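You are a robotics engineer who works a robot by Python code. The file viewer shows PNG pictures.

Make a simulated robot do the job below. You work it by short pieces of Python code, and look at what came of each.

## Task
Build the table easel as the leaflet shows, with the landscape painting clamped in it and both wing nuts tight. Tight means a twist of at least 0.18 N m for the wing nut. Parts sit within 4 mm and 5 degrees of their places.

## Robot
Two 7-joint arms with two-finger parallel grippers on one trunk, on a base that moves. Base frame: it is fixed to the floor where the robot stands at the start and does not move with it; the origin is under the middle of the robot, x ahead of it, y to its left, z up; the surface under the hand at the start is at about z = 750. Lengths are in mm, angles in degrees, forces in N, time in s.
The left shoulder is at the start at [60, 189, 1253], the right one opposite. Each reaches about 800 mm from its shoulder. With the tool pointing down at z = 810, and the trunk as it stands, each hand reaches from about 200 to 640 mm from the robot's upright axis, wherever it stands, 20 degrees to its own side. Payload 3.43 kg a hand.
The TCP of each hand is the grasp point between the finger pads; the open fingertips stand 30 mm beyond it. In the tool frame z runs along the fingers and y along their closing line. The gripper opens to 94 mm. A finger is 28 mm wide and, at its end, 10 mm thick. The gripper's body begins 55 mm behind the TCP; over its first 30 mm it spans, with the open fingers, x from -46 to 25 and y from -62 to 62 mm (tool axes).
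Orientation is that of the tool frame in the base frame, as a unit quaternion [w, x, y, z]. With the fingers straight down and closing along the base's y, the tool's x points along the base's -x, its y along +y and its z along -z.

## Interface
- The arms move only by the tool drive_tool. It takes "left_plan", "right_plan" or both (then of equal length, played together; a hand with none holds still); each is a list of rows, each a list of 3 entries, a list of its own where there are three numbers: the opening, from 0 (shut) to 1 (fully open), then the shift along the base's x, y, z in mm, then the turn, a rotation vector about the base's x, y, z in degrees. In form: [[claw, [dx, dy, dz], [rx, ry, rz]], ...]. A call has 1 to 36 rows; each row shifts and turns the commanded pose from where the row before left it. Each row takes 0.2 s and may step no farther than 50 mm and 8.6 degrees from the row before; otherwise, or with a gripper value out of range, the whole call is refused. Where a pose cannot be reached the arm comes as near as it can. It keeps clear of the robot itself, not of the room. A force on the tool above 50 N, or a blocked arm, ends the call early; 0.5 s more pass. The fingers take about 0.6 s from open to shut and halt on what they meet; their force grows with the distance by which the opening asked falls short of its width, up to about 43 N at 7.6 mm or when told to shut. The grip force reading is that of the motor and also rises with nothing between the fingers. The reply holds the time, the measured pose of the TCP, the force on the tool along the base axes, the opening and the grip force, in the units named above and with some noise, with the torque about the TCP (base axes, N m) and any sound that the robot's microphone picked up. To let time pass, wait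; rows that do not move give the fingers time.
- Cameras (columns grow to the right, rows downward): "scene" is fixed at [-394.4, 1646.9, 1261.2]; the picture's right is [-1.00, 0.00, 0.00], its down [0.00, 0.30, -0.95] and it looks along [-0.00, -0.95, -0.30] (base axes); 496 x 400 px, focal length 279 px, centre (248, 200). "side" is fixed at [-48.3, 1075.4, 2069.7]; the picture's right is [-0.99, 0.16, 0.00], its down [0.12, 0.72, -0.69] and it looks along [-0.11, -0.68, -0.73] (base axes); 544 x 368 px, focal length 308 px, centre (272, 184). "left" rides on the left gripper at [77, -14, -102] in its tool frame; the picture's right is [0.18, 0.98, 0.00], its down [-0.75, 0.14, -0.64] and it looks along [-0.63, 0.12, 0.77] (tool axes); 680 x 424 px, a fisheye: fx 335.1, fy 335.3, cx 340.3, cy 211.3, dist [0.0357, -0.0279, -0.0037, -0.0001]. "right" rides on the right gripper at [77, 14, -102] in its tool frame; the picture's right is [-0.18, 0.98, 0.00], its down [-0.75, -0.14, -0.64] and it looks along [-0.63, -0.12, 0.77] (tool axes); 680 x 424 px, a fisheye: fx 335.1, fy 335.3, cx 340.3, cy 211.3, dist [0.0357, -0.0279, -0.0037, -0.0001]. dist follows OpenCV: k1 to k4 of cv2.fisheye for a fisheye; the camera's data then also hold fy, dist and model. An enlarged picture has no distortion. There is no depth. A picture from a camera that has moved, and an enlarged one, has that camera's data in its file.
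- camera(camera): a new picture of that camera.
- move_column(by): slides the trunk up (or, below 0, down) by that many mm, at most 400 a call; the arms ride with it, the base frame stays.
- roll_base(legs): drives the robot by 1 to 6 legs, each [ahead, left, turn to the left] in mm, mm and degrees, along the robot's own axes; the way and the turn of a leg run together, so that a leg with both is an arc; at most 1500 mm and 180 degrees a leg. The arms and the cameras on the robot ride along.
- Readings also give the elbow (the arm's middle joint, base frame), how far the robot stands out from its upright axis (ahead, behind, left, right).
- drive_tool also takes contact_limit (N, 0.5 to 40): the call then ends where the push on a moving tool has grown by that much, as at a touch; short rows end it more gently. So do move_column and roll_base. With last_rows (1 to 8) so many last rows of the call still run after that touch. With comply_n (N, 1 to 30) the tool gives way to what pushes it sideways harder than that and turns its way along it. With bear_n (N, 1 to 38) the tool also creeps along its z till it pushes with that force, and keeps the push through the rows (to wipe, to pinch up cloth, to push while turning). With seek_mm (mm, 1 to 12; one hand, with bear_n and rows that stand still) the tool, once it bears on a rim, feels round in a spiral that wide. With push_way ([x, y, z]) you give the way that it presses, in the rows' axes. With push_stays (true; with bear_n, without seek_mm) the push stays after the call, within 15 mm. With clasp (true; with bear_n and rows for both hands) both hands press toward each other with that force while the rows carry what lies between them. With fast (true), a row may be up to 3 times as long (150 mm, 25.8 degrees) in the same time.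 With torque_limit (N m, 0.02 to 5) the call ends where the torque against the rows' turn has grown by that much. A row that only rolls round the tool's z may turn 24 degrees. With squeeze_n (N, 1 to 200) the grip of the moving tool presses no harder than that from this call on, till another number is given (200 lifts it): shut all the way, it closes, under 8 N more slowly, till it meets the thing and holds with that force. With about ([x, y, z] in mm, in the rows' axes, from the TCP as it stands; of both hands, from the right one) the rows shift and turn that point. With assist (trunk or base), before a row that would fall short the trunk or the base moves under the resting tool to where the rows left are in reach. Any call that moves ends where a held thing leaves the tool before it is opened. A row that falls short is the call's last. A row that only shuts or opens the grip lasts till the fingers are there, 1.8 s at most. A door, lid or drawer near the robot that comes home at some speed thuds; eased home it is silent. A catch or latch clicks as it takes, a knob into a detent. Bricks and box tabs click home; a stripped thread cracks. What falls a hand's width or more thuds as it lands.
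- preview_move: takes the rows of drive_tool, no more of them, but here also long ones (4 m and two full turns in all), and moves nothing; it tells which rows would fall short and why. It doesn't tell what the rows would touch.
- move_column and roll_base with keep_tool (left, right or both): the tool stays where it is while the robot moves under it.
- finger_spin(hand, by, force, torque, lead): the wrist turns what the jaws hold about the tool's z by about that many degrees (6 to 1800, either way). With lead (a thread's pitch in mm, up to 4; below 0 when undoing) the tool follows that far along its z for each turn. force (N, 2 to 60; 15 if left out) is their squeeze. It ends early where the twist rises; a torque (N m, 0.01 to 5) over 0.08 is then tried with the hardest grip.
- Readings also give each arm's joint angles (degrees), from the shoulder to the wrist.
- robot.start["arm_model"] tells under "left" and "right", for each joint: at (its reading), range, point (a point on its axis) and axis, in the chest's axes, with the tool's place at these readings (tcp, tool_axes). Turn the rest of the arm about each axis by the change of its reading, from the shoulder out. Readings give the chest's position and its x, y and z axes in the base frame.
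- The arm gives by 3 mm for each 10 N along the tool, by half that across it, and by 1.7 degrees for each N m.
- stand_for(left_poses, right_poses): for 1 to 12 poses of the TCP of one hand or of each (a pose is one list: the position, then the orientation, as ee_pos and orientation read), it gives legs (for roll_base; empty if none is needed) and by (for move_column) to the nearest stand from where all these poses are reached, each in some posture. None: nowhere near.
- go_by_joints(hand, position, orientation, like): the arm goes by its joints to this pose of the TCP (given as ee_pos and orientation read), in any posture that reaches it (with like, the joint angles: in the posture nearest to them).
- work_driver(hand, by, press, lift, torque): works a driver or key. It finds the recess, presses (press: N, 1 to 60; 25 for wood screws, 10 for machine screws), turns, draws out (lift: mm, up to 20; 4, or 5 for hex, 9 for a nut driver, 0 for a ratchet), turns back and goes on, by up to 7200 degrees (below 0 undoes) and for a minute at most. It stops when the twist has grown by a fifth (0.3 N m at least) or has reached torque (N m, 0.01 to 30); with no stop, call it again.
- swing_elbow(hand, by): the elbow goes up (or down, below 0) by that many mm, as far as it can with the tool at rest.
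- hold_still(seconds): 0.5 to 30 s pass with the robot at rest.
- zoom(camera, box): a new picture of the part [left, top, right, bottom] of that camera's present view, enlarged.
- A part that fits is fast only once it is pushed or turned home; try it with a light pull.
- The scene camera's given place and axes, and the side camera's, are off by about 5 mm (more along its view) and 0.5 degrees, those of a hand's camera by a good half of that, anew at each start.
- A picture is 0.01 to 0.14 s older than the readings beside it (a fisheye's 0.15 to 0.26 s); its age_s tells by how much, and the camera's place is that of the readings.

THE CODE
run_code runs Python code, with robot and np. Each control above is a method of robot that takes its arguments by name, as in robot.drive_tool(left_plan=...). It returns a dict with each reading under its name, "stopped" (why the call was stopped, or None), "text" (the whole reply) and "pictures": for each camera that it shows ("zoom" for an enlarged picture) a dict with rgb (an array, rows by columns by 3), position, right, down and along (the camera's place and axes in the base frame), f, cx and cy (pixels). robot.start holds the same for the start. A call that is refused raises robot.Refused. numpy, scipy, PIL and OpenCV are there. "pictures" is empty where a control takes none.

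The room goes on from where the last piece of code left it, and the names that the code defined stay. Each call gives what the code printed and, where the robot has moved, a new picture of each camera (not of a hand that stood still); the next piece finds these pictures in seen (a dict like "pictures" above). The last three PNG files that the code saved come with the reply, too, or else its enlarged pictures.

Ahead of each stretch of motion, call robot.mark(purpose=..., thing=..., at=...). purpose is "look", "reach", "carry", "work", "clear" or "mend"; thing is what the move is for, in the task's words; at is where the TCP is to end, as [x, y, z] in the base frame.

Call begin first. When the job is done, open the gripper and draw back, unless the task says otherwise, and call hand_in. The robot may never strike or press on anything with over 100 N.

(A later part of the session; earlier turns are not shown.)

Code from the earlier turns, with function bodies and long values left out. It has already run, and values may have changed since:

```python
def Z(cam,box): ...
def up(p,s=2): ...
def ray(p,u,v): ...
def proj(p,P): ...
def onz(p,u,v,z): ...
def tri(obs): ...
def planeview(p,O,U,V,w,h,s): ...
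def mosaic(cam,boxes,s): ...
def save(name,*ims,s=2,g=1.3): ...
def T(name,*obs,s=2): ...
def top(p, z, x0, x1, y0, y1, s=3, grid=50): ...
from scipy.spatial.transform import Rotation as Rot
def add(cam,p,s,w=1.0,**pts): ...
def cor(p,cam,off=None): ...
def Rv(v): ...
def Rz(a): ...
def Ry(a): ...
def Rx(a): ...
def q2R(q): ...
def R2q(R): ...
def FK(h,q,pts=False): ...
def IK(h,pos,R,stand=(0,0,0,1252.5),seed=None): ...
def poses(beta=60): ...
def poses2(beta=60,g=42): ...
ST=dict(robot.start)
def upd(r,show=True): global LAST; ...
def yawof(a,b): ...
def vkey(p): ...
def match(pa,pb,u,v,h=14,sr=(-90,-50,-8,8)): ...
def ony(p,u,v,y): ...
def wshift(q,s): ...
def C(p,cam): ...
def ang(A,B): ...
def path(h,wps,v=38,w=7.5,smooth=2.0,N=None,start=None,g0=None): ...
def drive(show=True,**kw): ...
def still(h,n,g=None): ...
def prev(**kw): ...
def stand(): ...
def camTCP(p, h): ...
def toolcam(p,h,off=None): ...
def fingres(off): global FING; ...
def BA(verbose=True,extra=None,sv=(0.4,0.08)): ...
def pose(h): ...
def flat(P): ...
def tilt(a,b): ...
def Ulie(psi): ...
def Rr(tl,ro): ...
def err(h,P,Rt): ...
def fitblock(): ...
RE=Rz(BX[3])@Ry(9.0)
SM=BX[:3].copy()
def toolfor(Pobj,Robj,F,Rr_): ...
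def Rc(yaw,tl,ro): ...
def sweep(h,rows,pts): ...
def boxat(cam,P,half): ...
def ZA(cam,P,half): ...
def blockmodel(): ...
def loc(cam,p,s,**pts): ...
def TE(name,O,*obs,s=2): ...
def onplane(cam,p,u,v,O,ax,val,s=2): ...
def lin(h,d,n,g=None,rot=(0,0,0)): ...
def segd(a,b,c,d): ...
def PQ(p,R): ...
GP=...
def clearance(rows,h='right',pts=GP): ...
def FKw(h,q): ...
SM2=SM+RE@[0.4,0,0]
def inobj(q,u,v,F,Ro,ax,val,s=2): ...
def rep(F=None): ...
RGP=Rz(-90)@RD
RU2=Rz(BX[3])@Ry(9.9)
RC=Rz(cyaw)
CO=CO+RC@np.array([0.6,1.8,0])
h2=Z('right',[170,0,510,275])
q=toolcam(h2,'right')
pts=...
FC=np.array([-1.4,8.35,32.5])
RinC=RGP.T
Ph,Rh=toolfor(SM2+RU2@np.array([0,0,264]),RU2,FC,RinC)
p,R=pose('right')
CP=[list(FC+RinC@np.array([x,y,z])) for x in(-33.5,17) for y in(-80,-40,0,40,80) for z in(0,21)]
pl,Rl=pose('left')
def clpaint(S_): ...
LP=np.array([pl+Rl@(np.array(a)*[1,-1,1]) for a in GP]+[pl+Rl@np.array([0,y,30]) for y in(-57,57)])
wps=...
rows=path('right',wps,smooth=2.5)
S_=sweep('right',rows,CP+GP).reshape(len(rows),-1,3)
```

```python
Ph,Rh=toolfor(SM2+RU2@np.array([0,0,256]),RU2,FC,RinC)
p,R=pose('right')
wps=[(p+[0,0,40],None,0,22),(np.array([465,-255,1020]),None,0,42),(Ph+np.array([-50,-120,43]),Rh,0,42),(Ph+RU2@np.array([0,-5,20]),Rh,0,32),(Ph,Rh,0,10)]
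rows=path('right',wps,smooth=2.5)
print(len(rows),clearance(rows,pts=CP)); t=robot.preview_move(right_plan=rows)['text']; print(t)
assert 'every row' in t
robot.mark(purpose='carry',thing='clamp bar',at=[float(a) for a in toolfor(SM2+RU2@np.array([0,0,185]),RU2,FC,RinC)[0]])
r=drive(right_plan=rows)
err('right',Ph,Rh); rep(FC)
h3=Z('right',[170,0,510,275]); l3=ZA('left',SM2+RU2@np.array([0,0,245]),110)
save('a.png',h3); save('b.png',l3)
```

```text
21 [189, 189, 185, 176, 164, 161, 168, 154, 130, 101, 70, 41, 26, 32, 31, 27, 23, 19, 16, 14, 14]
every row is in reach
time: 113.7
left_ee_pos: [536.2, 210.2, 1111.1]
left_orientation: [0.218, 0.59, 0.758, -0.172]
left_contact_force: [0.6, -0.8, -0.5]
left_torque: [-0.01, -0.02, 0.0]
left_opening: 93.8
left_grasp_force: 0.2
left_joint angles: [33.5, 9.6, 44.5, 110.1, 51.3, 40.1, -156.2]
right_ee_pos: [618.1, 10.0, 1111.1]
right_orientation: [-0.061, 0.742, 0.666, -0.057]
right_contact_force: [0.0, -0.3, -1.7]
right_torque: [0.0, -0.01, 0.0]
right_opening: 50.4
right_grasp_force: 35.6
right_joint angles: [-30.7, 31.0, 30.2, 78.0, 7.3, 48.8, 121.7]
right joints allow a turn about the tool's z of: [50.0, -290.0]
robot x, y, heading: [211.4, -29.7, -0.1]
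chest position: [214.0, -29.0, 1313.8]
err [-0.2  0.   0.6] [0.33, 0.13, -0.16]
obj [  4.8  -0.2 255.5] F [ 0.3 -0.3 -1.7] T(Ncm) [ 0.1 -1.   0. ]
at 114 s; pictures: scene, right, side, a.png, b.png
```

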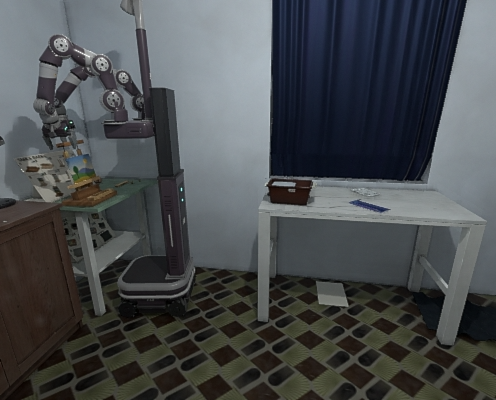

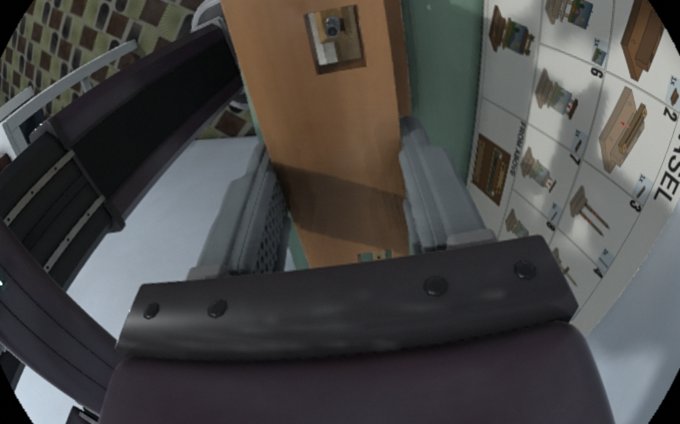

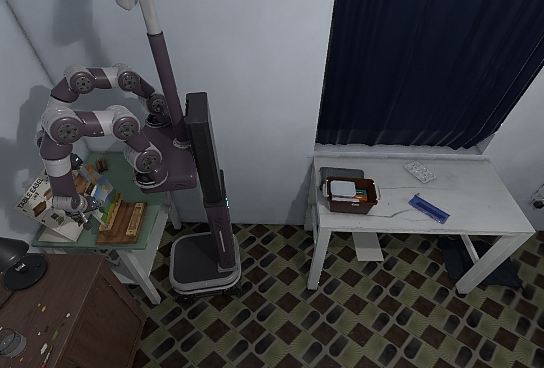

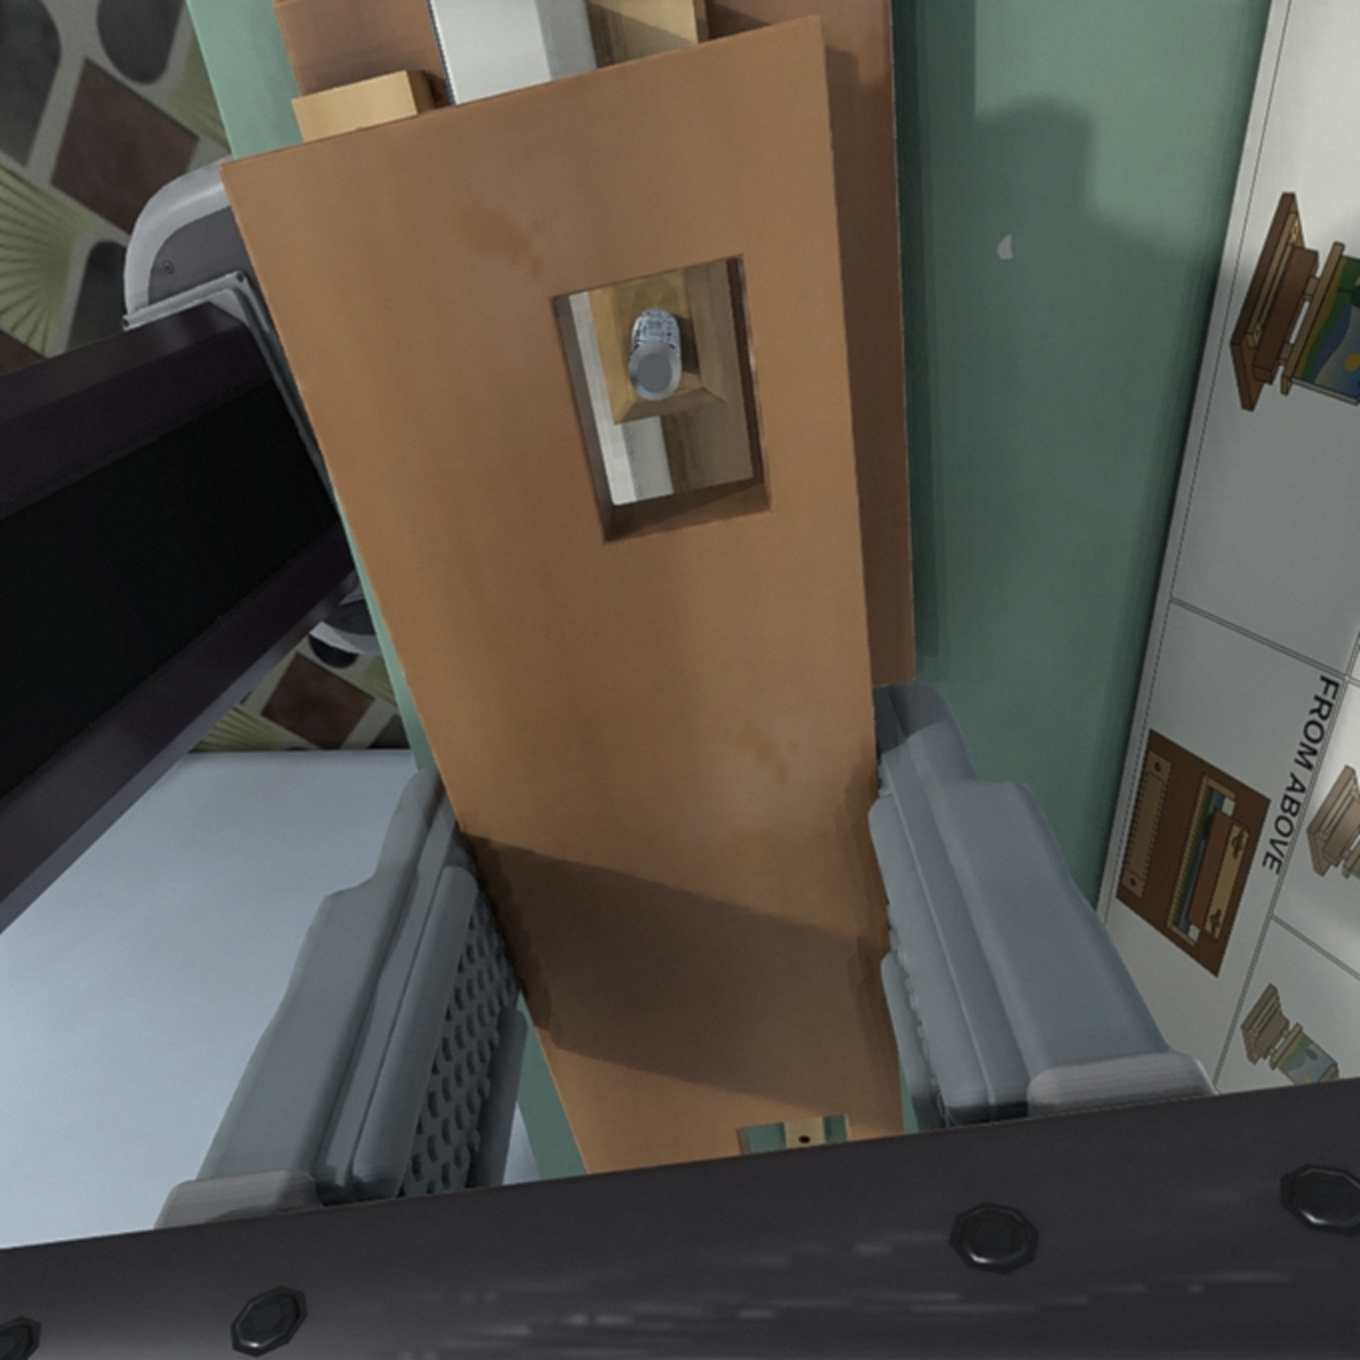

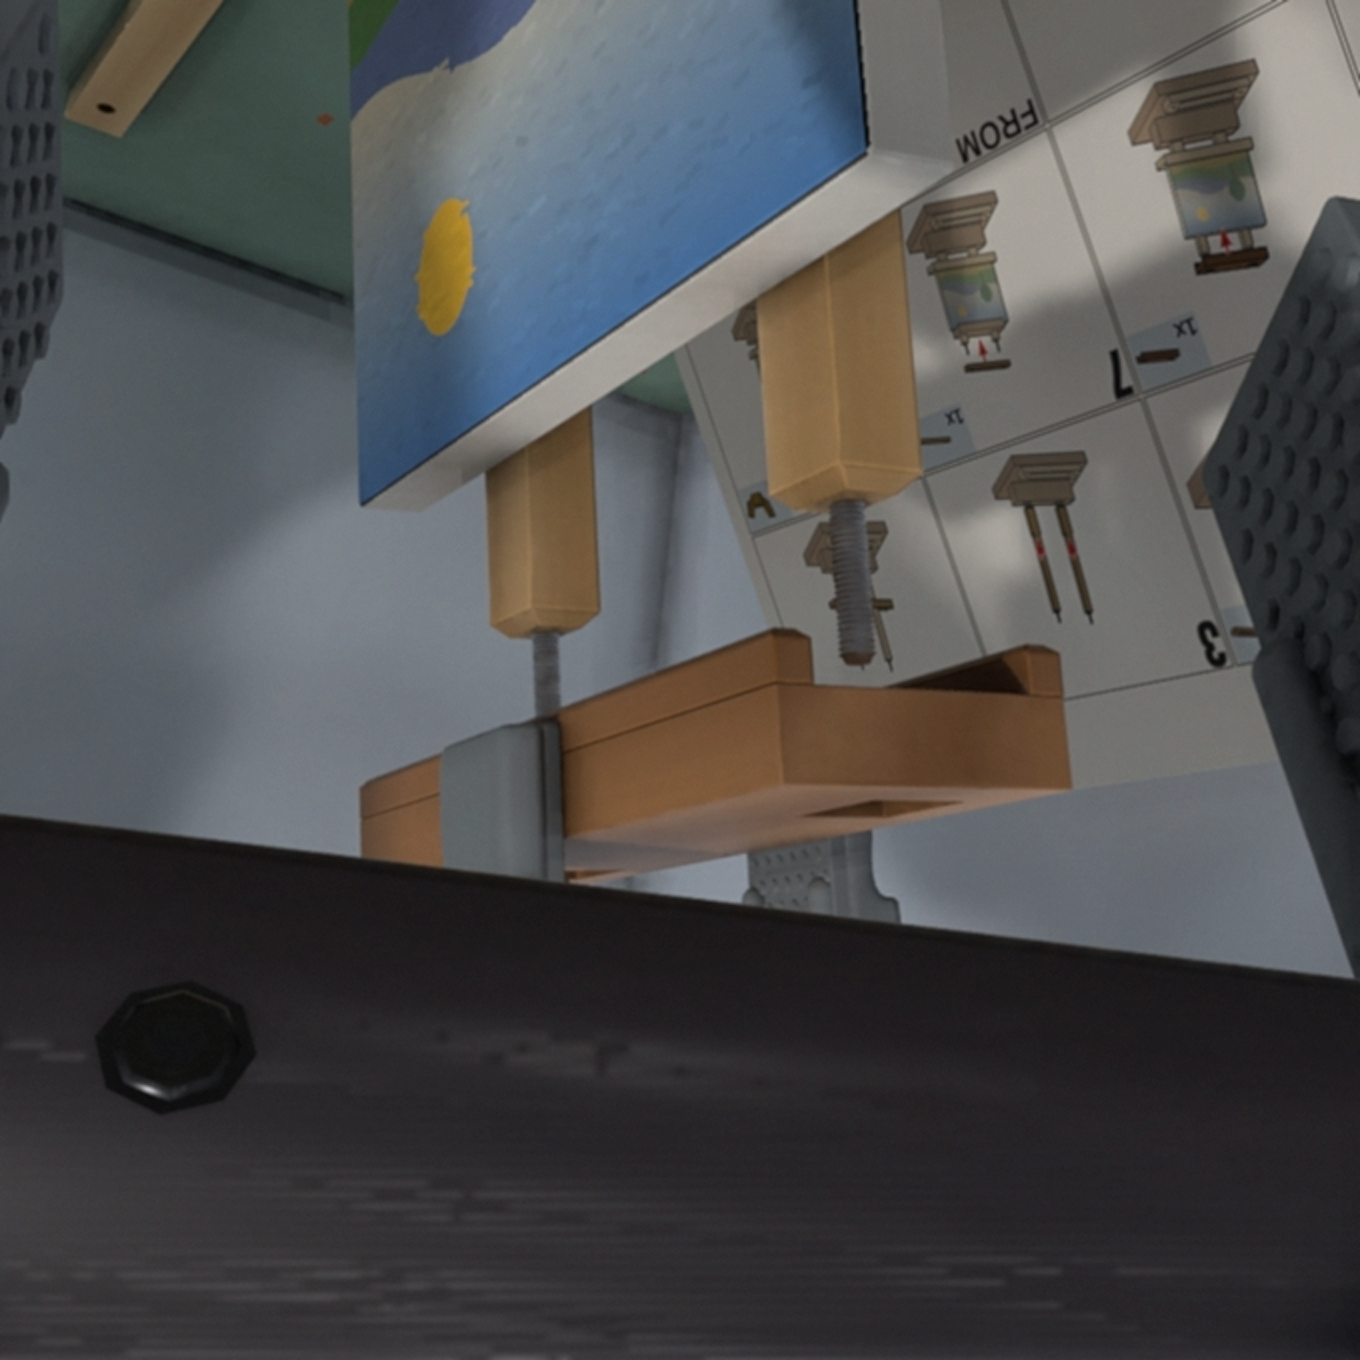

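```python
q=toolcam(h3,'right')
for z in(-5,-3,-1): print('stud tip L',z,inobj(q,656,376,FC,RinC,2,z).round(1))
for n,(u,v) in dict(a=(615,423),b=(726,399)).items(): print(n,inobj(q,u,v,FC,RinC,2,223.6-255.5).round(1))
# left camera: studs and clamp corners in easel coords
print('L tip',onplane('left',l3,857,660,SM,1,55).round(1),'L root',onplane('left',l3,847,500,SM,1,55).round(1))
print('R root',onplane('left',l3,545,632,SM,1,-55).round(1),'R mid',onplane('left',l3,547,712,SM,1,-55).round(1))
print('clamp FL top',onplane('left',l3,784,785,SM,1,80).round(1),'BL top',onplane('left',l3,1071,788,SM,1,80).round(1),'FR top',onplane('left',l3,361,858,SM,1,-80).round(1),'FR rib line',onplane('left',l3,360,815,SM,1,-80).round(1),'FL rib line',onplane('left',l3,779,682,SM,1,80).round(1))
print('front rib', onplane('left',l3,777,629,SM,1,80).round(1),onplane('left',l3,811,637,SM,1,80).round(1),onplane('left',l3,813,684,SM,1,80).round(1),'back rib',onplane('left',l3,1027,693,SM,1,80).round(1),onplane('left',l3,1059,652,SM,1,80).round(1))
print('painting TL front',onplane('left',l3,868,152,SM,1,100).round(1),'TL back',onplane('left',l3,950,163,SM,1,100).round(1),'TR front',onplane('left',l3,362,504,SM,1,-100).round(1),onplane('left',l3,422,511,SM,1,-100).round(1))
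```

```text
stud tip L -5 [-1.9 53.9 -5. ]
stud tip L -3 [-1.8 54.2 -3. ]
stud tip L -1 [-1.7 54.6 -1. ]
a [ -9.8  45.  -31.9]
b [  5.9  45.1 -31.9]
L tip [  4.   55.  253.5] L root [  4.   55.  227.8]
R root [  4.6 -55.  227.8] R mid [  4.7 -55.  244.5]
clamp FL top [-27.   80.  276.8] BL top [ 22.9  80.  275.8] FR top [-26.  -80.  272.2] FR rib line [-26.2 -80.  263.5] FL rib line [-27.   80.  262.9]
front rib [-26.9  80.  255.6] [-21.4  80.  256.4] [-21.5  80.  262.9] back rib [ 16.   80.  262.2] [ 22.8  80.  255.7]
painting TL front [-21.4 100.  192.9] TL back [ -7.3 100.  191.7] TR front [ -18.3 -100.   191.3] [  -3.8 -100.   191.5]
at 114 s; pictures: none, as the robot has not moved
```

```python
p,R=pose('right')
d0=RU2@np.array([-2.0,-0.8,-26])
rows=lin('right',d0*0.3,1)+lin('right',d0*0.45,1)+lin('right',d0*0.25,1)
r=drive(False,right_plan=rows); rep(FC)
rows=lin('right',RU2@np.array([0,0,-40]),8)+lin('right',RU2@np.array([0,0,-9]),4)
r=drive(right_plan=rows,contact_limit=6); rep(FC)
h3=Z('right',[170,0,510,275]); l3=ZA('left',SM2+RU2@np.array([0,0,205]),110)
save('a.png',h3); save('b.png',l3)
```

```text
obj [  3.7  -0.9 229.8] F [ 0.1 -0.2 -1.1] T(Ncm) [ 0.6  5.1 -0.9]
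time: 118.0
left_ee_pos: [536.3, 210.3, 1111.1]
left_orientation: [0.218, 0.591, 0.758, -0.171]
left_contact_force: [-0.2, 0.2, 0.7]
left_torque: [-0.01, 0.05, -0.02]
left_opening: 93.8
left_grasp_force: 0.0
left_joint angles: [33.4, 9.6, 44.4, 110.1, 51.3, 40.1, -156.2]
right_ee_pos: [605.8, 11.0, 1041.0]
right_orientation: [-0.065, 0.741, 0.666, -0.054]
right_contact_force: [-0.2, 0.9, -0.8]
right_torque: [0.08, 0.02, -0.02]
right_opening: 50.4
right_grasp_force: 35.2
right_joint angles: [-31.7, 37.4, 34.5, 76.9, 9.7, 39.2, 119.8]
right joints allow a turn about the tool's z of: [50.0, -290.0]
robot x, y, heading: [211.4, -29.7, -0.1]
chest position: [214.1, -29.0, 1313.7]
stopped in row 12 (right hand): the force on the tool changed by as much as was asked; the commanded pose now lies on the row's line, as far along as the tool got
obj [  2.5   0.2 185.8] F [-0.2  0.9 -0.8] T(Ncm) [ 7.9  2.9 -0.8]
at 118 s; pictures: scene, right, side, a.png, b.png
```

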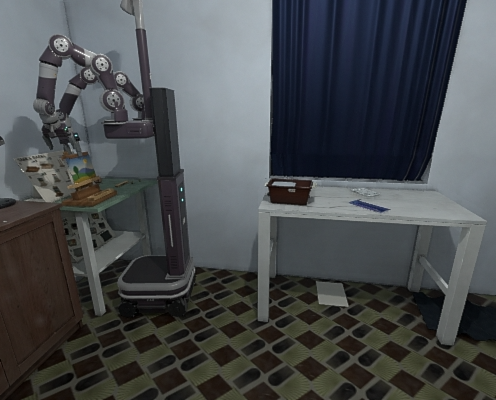

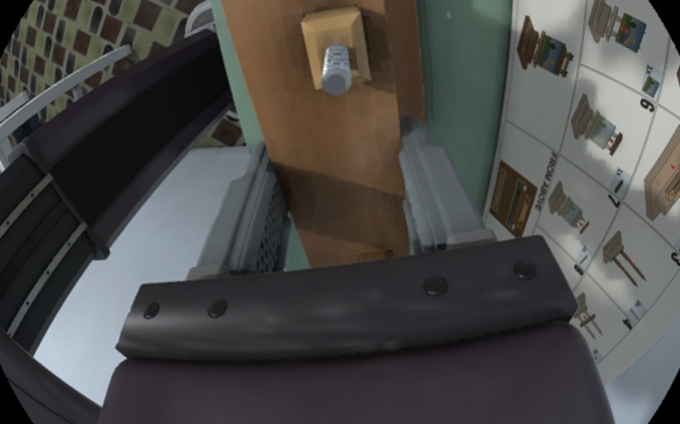

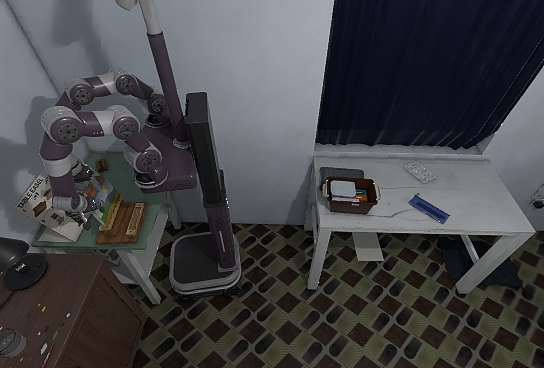

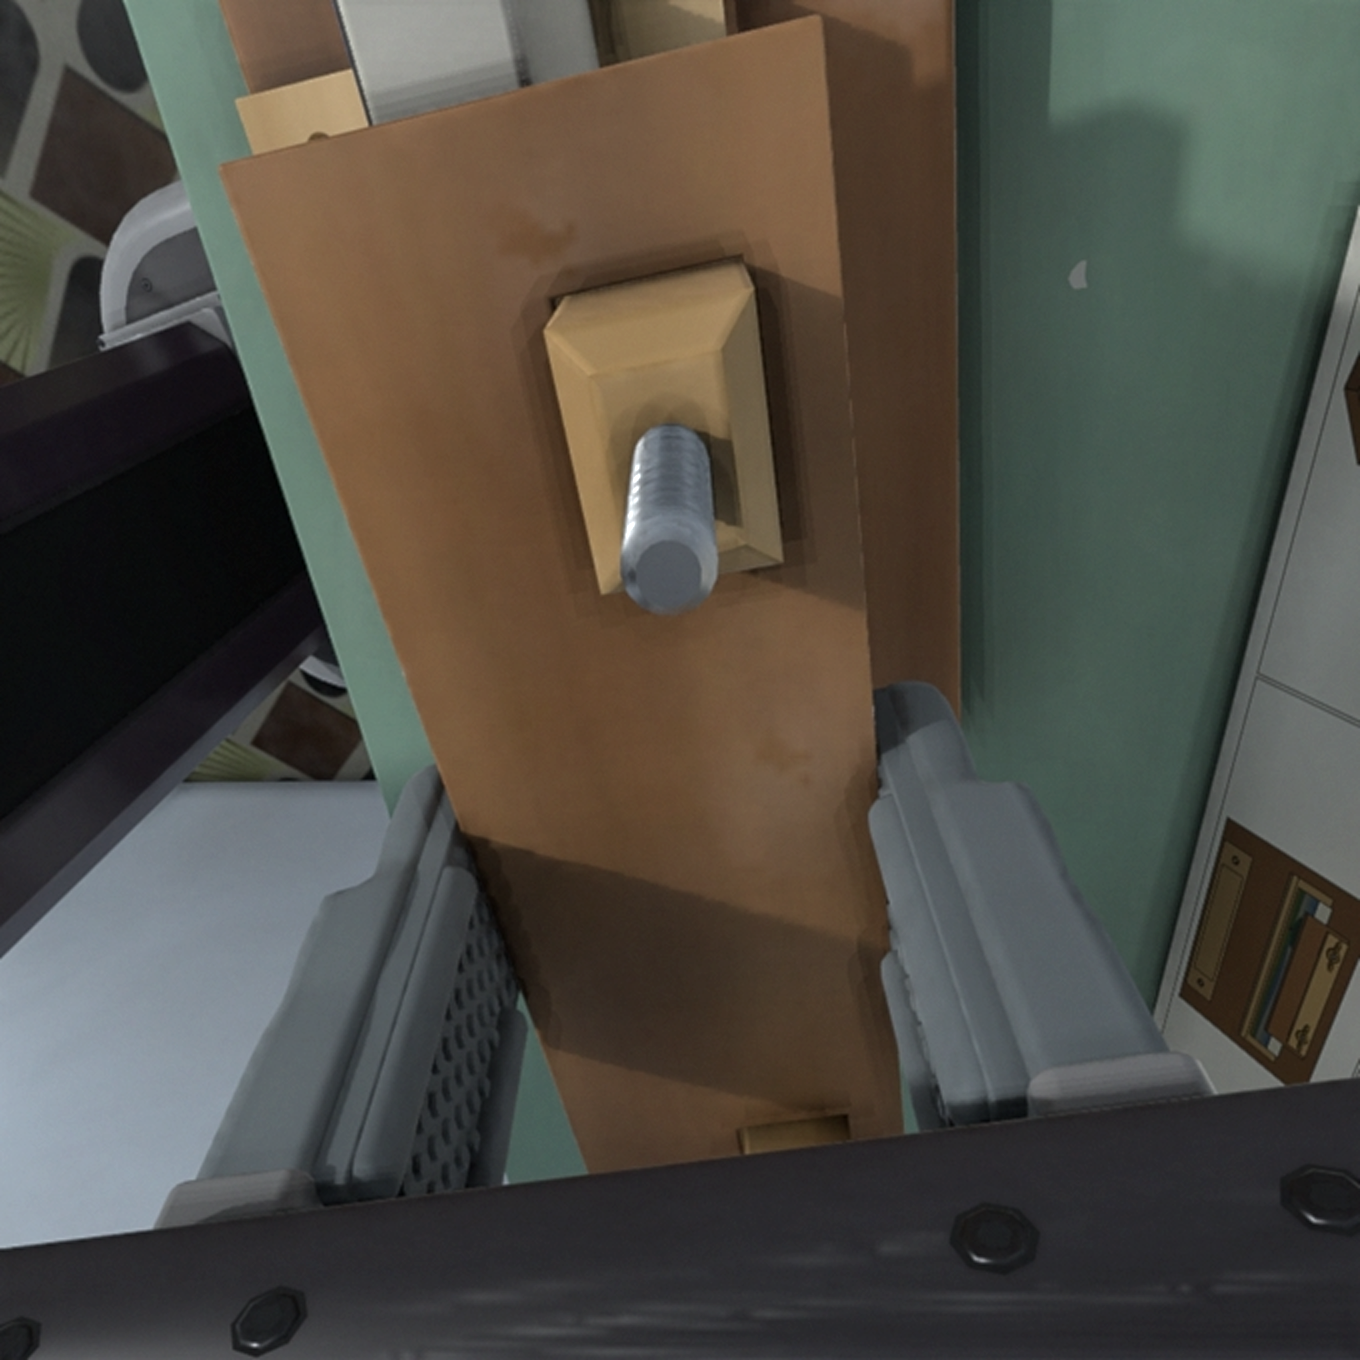

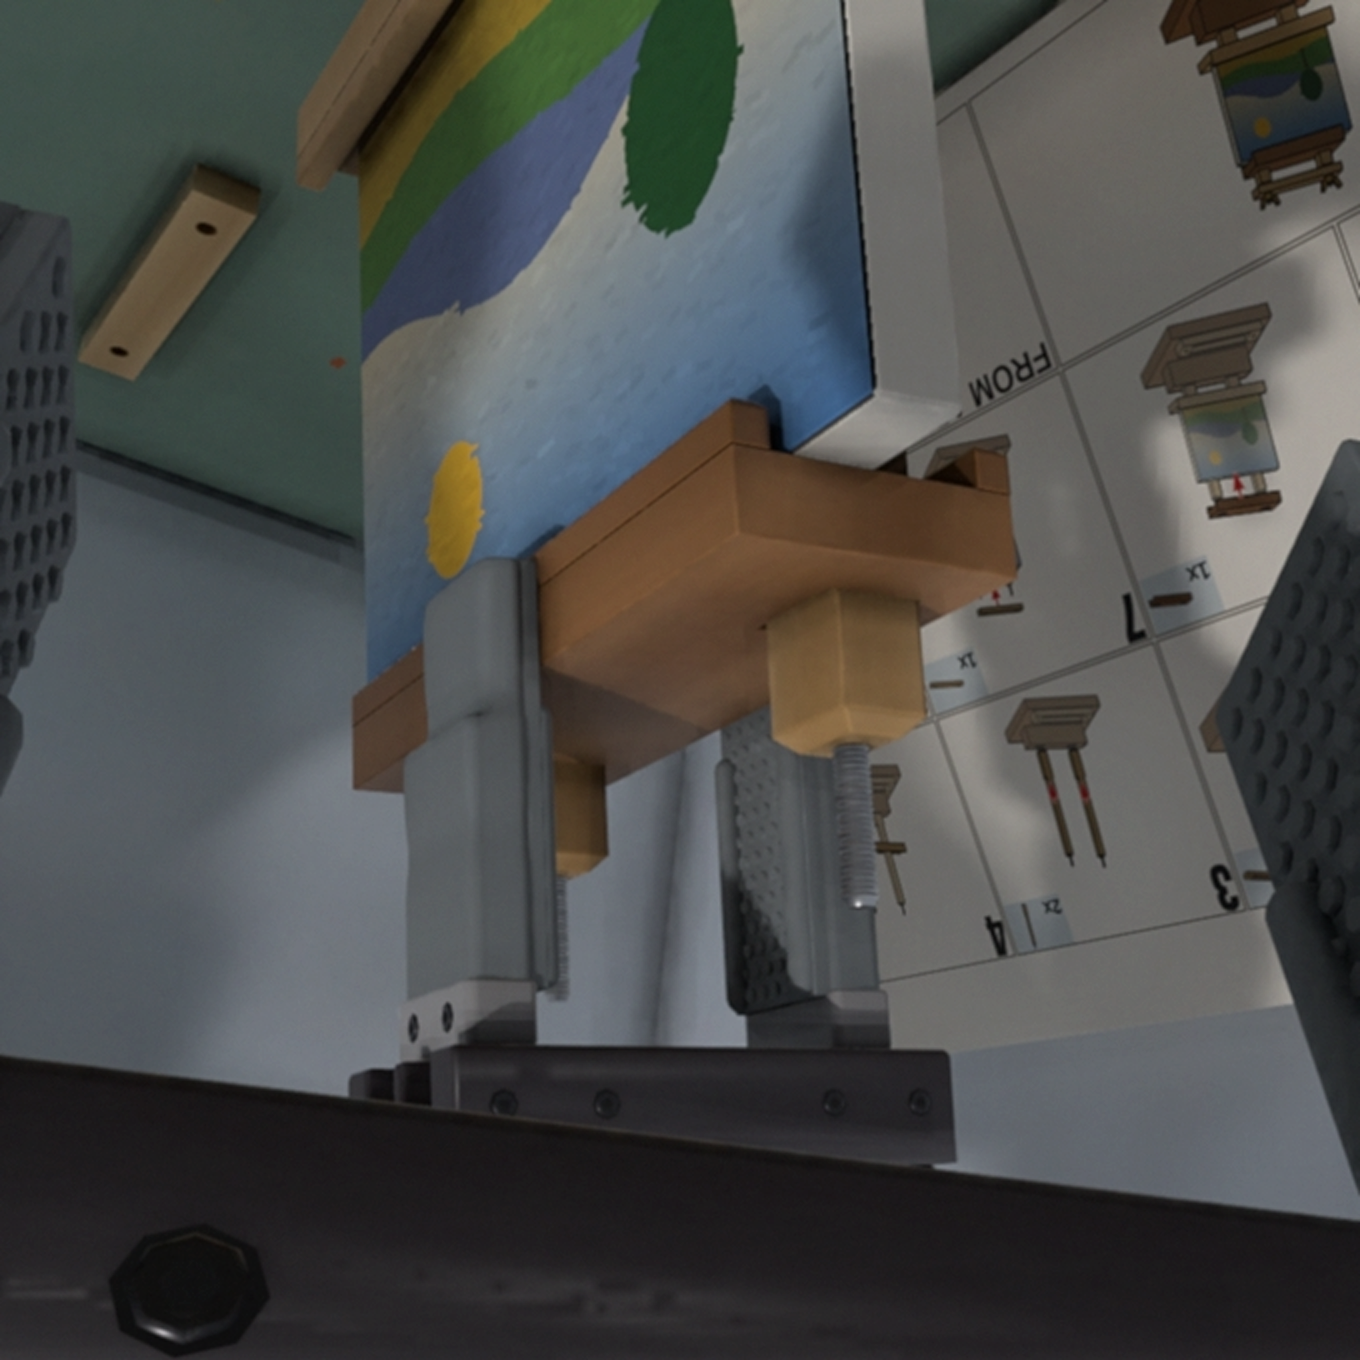

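```python
robot.mark(purpose='clear',thing='clamp bar',at=[float(a) for a in pose('right')[0]+RU2@np.array([0,0,85])])
r=drive(False,right_plan=[[0.68,[0,0,0],[0,0,0]]])
print(ST['right_opening'],ST['right_contact_force'])
TO=np.array([522.6,-364.2,750.]); RT=Rz(-8.93); Rg=RT@RGP
pg=TO+[0,0,33.5]; ph=TO+[0,0,85]
p,R=pose('right')
wps=[(p+RU2@np.array([0,0,30]),None,0.68,20),(p+RU2@np.array([0,0,95]),None,0.68,35),(p+RU2@np.array([-25,-150,100]),None,0.6,42),(np.array([535,-330,990]),Rg,0.5,42),(ph+[0,0,30],Rg,0.5,40),(ph,Rg,0.5,25)]
rows=path('right',wps,smooth=2.0)
print(len(rows),clearance(rows)); t=robot.preview_move(right_plan=rows)['text']; print(t)
S_=sweep('right',rows,GP).reshape(len(rows),-1,3); print(clpaint(S_)); print([(RE.T@(a-SM)).round().tolist() for a in sweep('right',rows,[[0,0,30]])[:10]])
```

```text
64.3 [0.0, 0.7, 0.1]
20 [42, 42, 42, 41, 36, 34, 38, 66, 96, 111, 109, 121, 144, 171, 191, 202, 212, 217, 208, 205]
every row is in reach
[24, 28, 47, 74, 92, 96, 95, 95, 97, 107, 129, 135, 138, 148, 158, 166, 176, 182, 184, 184]
[[-5.0, 0.0, 192.0], [-5.0, 0.0, 207.0], [-5.0, 0.0, 233.0], [-5.0, -3.0, 263.0], [-8.0, -23.0, 280.0], [-14.0, -60.0, 284.0], [-21.0, -100.0, 286.0], [-26.0, -139.0, 283.0], [-28.0, -174.0, 268.0], [-27.0, -206.0, 243.0]]
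at 119 s; pictures: scene, right, side
```

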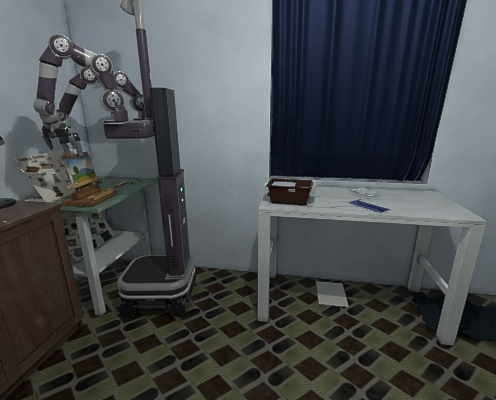

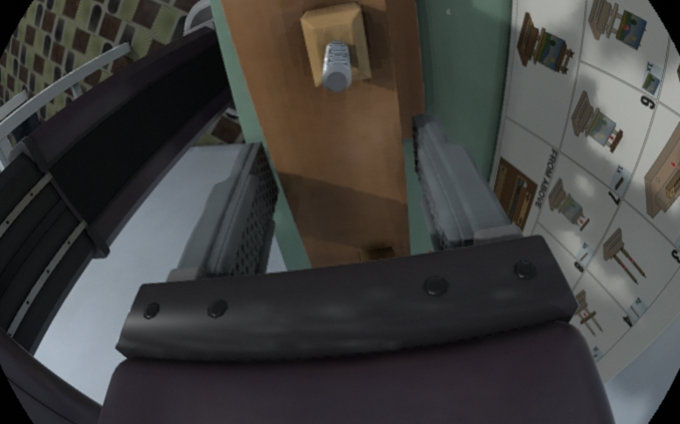

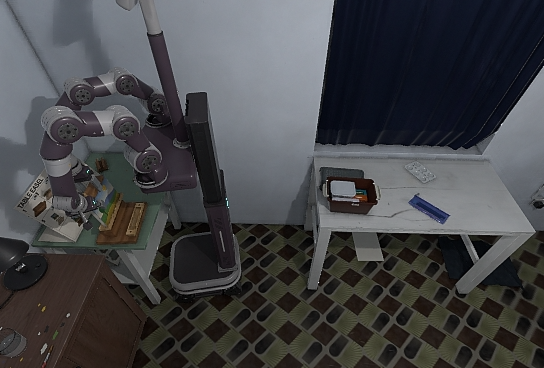

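```python
robot.mark(purpose='reach',thing='top bar',at=[float(a) for a in pg])
r=drive(right_plan=rows)
err('right',ph,Rg)
h1=Z('right',[170,0,510,275]); l4=ZA('left',SM2+RU2@np.array([0,0,225]),90)
save('a.png',h1); save('b.png',l4)
```

```text
time: 123.7
left_ee_pos: [536.4, 208.8, 1112.6]
left_orientation: [0.218, 0.591, 0.758, -0.171]
left_contact_force: [0.5, -0.6, 0.5]
left_torque: [0.01, -0.02, 0.0]
left_opening: 93.8
left_grasp_force: 0.0
left_joint angles: [33.4, 12.9, 34.8, 116.5, 51.4, 40.0, -156.3]
right_ee_pos: [521.5, -364.6, 834.6]
right_orientation: [0.001, 0.758, 0.652, 0.003]
right_contact_force: [0.2, 0.4, 0.4]
right_torque: [-0.02, -0.01, 0.0]
right_opening: 47.4
right_grasp_force: 0.1
right_joint angles: [30.6, 45.8, 70.3, 61.6, 8.6, 2.1, 59.4]
right joints allow a turn about the tool's z of: [260.0, -360.0]
robot x, y, heading: [211.4, -29.7, -0.1]
chest position: [213.8, -30.3, 1300.5]
err [1.4 1.4 1.2] [-0.18, 0.21, -0.33]
at 124 s; pictures: scene, right, side, a.png, b.png
```

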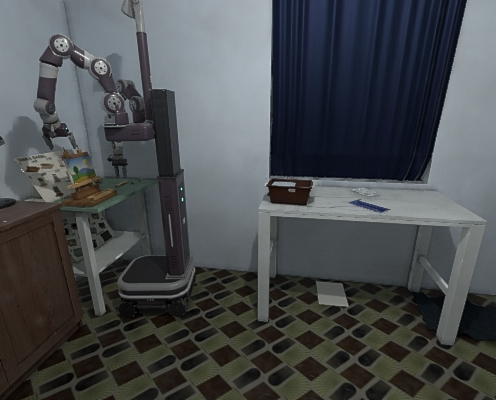

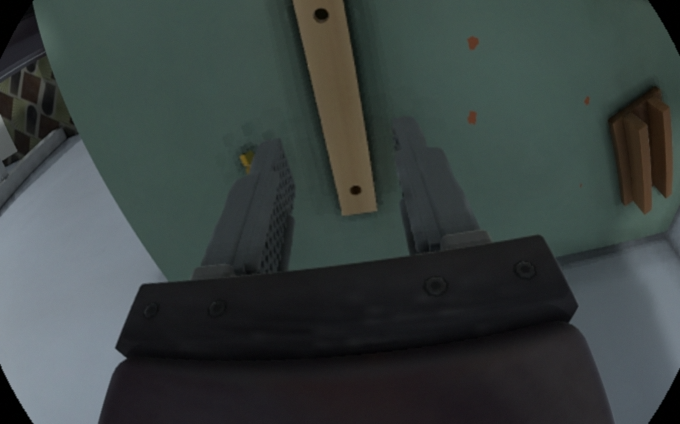

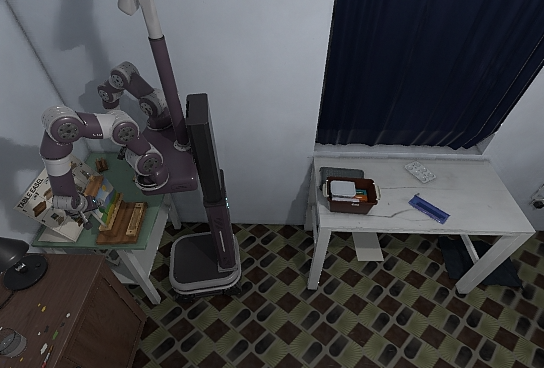

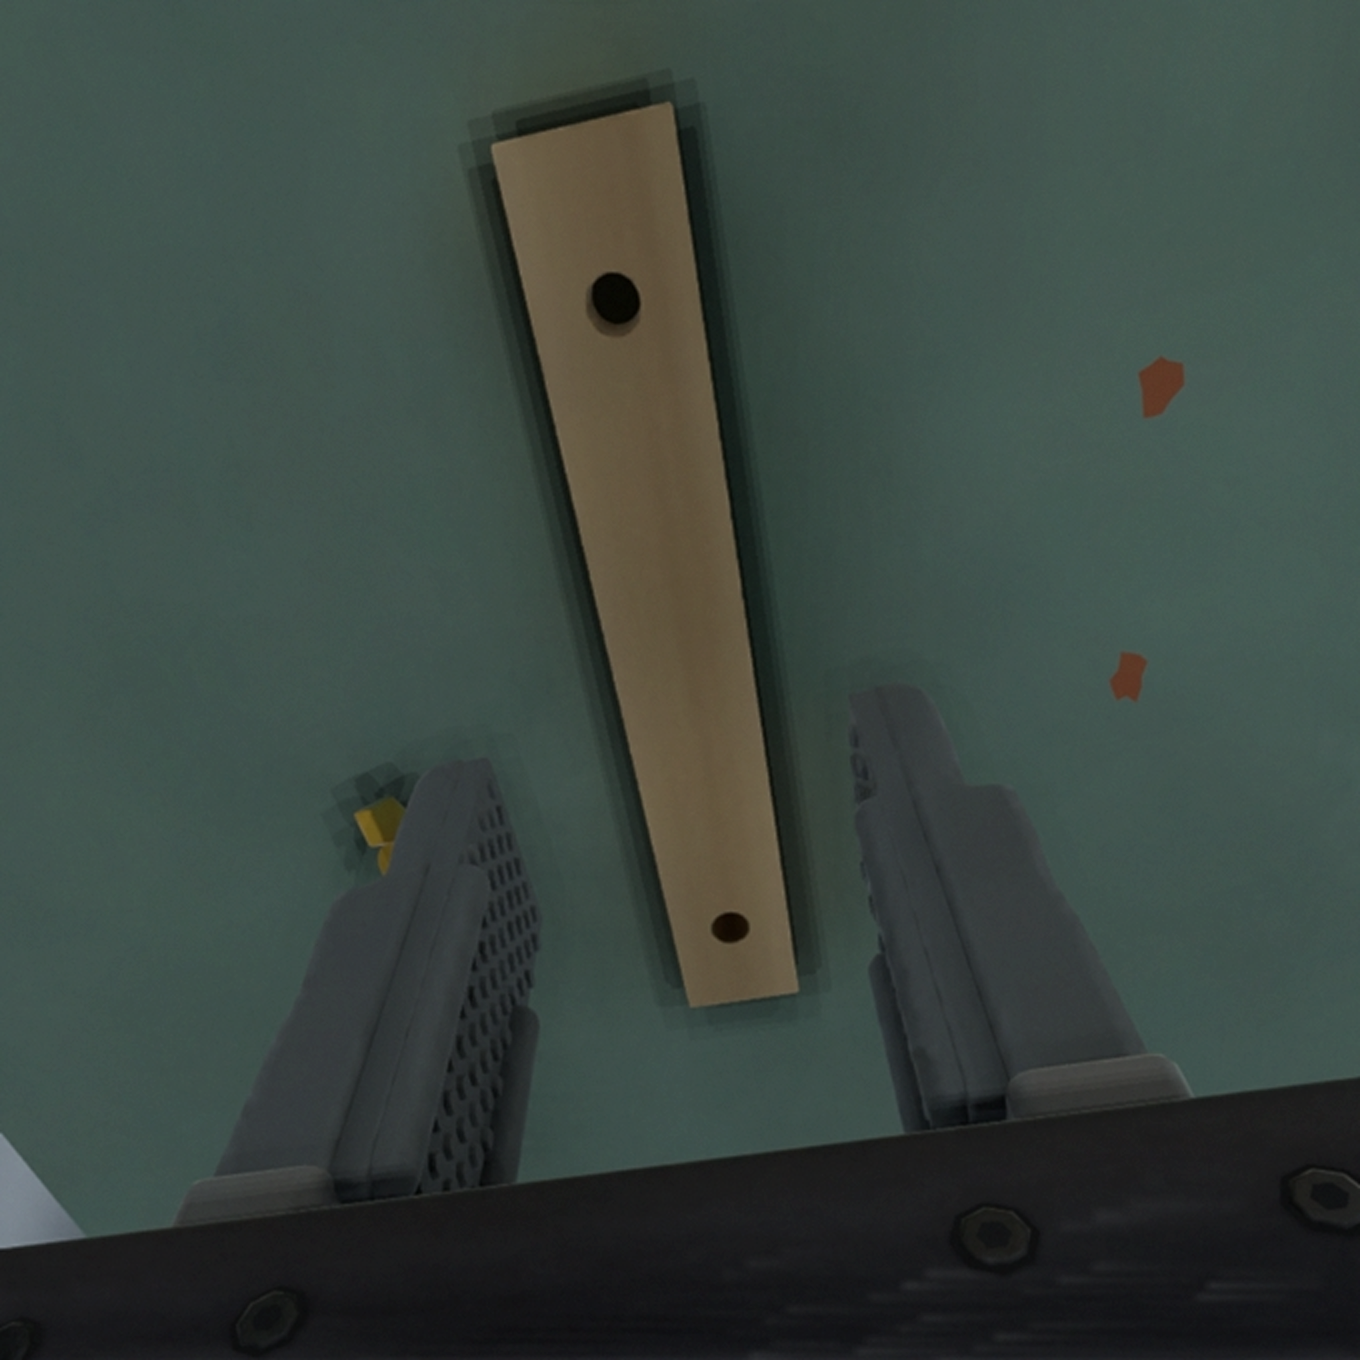

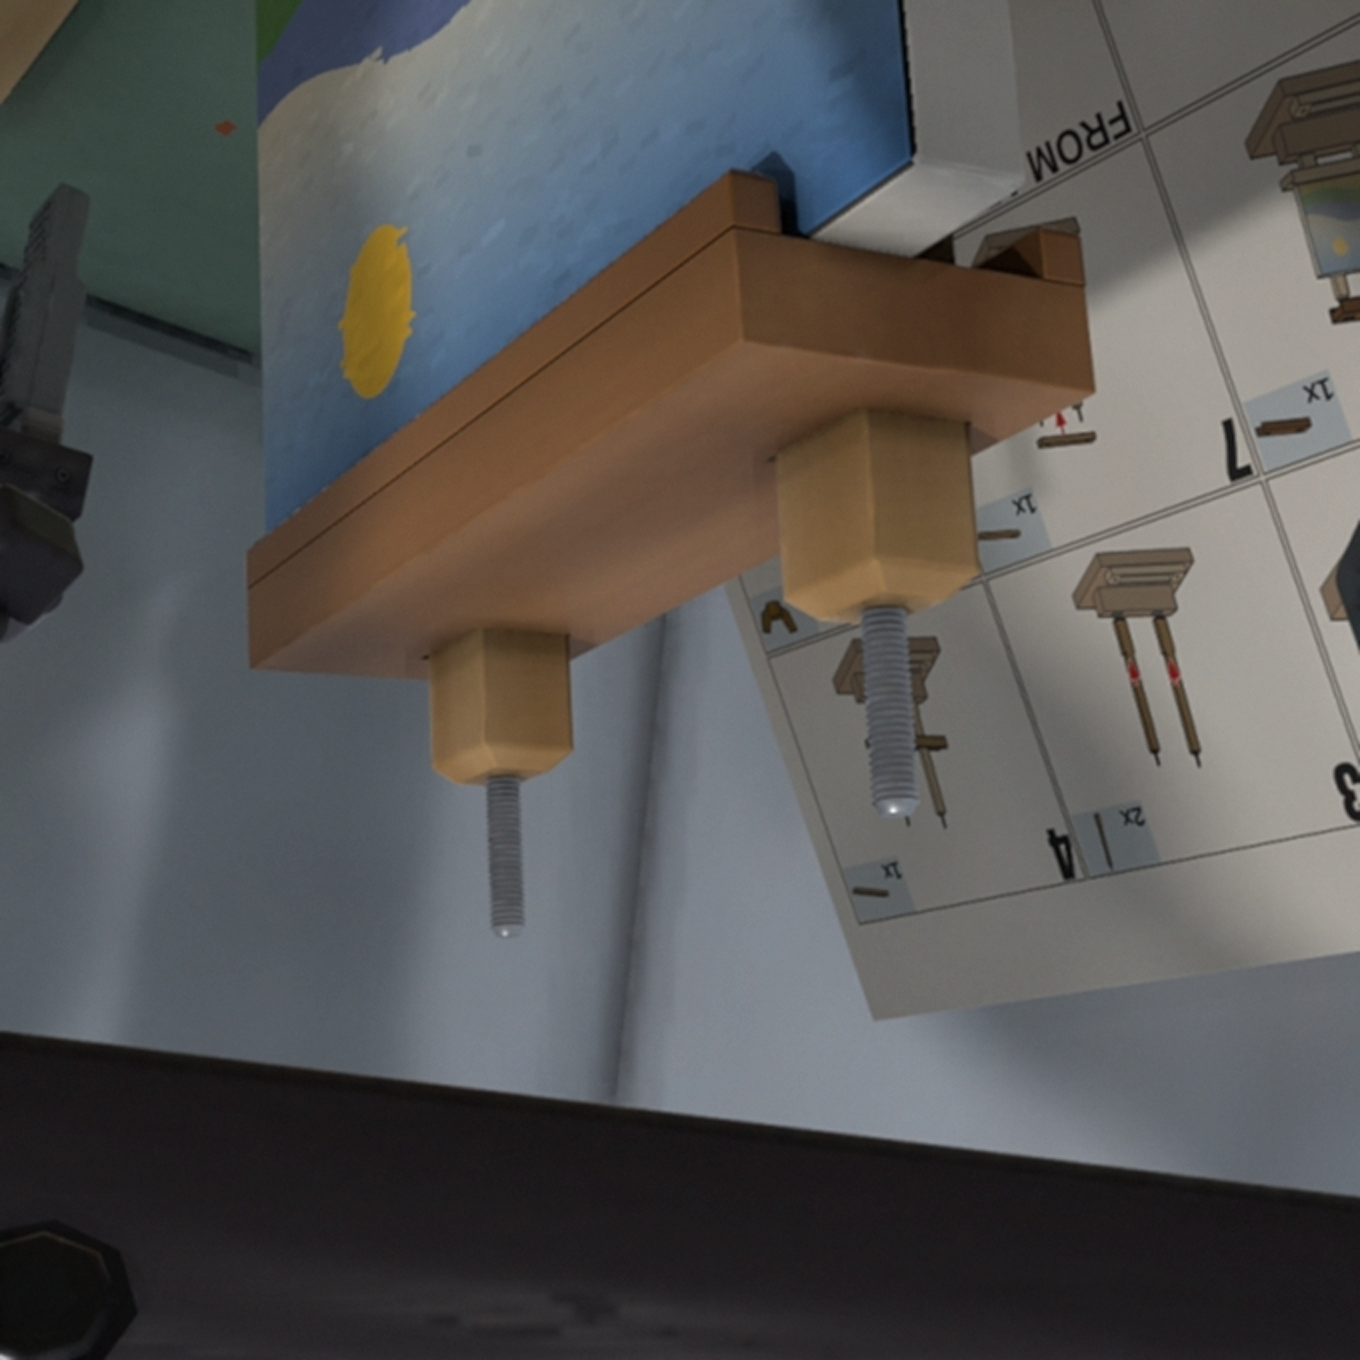

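```python
c=cor(h1,'right')
for z in (761,762):
  for n,(u,v) in dict(FL=(492,146),BL=(671,102),BR=(798,991),FR=(690,1006),hl=(613.5,304),hr=(730,927.5)).items():
    p=np.array(onz(c,u/2,v/2,z)); print(z,n,p.round(1),(RT.T@(p-TO)).round(1))
print('L tip',onplane('left',l4,896,810,SM,1,55).round(1),'L root',onplane('left',l4,884,606,SM,1,55).round(1))
print('R tip',onplane('left',l4,508,933,SM,1,-55).round(1),'R root',onplane('left',l4,503,777,SM,1,-55).round(1))
```

```text
761 FL [ 522.3 -288.7  761. ] [-12.   74.5  11. ]
761 BL [ 545.4 -292.2  761. ] [11.3 74.7 11. ]
761 BR [ 522.6 -437.5  761. ] [ 11.4 -72.4  11. ]
761 FR [ 499.6 -433.7  761. ] [-11.9 -72.3  11. ]
761 hl [ 530.7 -309.7  761. ] [-0.4 55.1 11. ]
761 hr [ 514.  -416.7  761. ] [ -0.4 -53.2  11. ]
762 FL [ 522.4 -288.8  762. ] [-11.9  74.5  12. ]
762 BL [ 545.4 -292.2  762. ] [11.3 74.7 12. ]
762 BR [ 522.8 -436.7  762. ] [ 11.4 -71.6  12. ]
762 FR [ 499.9 -432.9  762. ] [-11.8 -71.4  12. ]
762 hl [ 530.8 -309.6  762. ] [-0.3 55.2 12. ]
762 hr [ 514.2 -416.   762. ] [ -0.3 -52.5  12. ]
L tip [  1.2  55.  253.9] L root [  1.2  55.  228.1]
R tip [  2.3 -55.  253.9] R root [  2.  -55.  228.4]
at 124 s; pictures: none, as the robot has not moved
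```

```python
pg=TO+RT@np.array([-0.5,0.3,33.0])
rows=path('right',[(pg+[0,0,8],Rg,0.42,20),(pg,Rg,0.42,6)],smooth=1.5)
r=drive(False,right_plan=rows)
p,R=err('right',pg,Rg); print(ST['right_ee_pos'],ST['right_contact_force'])
dz=float(np.clip(782.6-(p[2]+ST['right_ee_pos'][2])/2,-2,2))
r=drive(right_plan=[[0.3,[0,0,dz],[0,0,0]],[0.0,[0,0,0],[0,0,0]]]+still('right',2,0.0),squeeze_n=35)
p,R=err('right',pg,Rg)
h2=Z('right',[170,0,510,275]); save('a.png',h2)
```

```text
err [-0.6 -0.8 -3. ] [0.27, -0.08, 0.18]
[522.7, -362.5, 783.9] [-0.3, 0.0, -0.2]
time: 126.4
left_ee_pos: [536.1, 208.7, 1112.6]
left_orientation: [0.218, 0.591, 0.758, -0.171]
left_contact_force: [0.3, 0.5, -0.5]
left_mean force: [-0.16, -0.39, 0.12]
left_torque: [0.01, -0.03, 0.02]
left_opening: 93.8
left_grasp_force: 0.2
left_joint angles: [33.4, 14.4, 34.3, 116.8, 52.6, 39.2, -157.9]
right_ee_pos: [523.2, -364.1, 782.7]
right_orientation: [0.003, 0.761, 0.649, -0.003]
right_contact_force: [0.9, 0.8, 1.9]
right_mean force: [-0.03, -0.28, 2.41]
right_torque: [0.11, -0.11, -0.04]
right_opening: 22.7
right_grasp_force: 33.3
right_joint angles: [29.9, 64.4, 57.9, 59.0, 10.1, -1.4, 59.1]
right joints allow a turn about the tool's z of: [260.0, -360.0]
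robot x, y, heading: [211.4, -29.7, -0.1]
chest position: [214.1, -31.2, 1305.1]
err [-0.3 -0.3  0.5] [0.15, -0.13, 0.16]
at 126 s; pictures: scene, right, side, a.png
```

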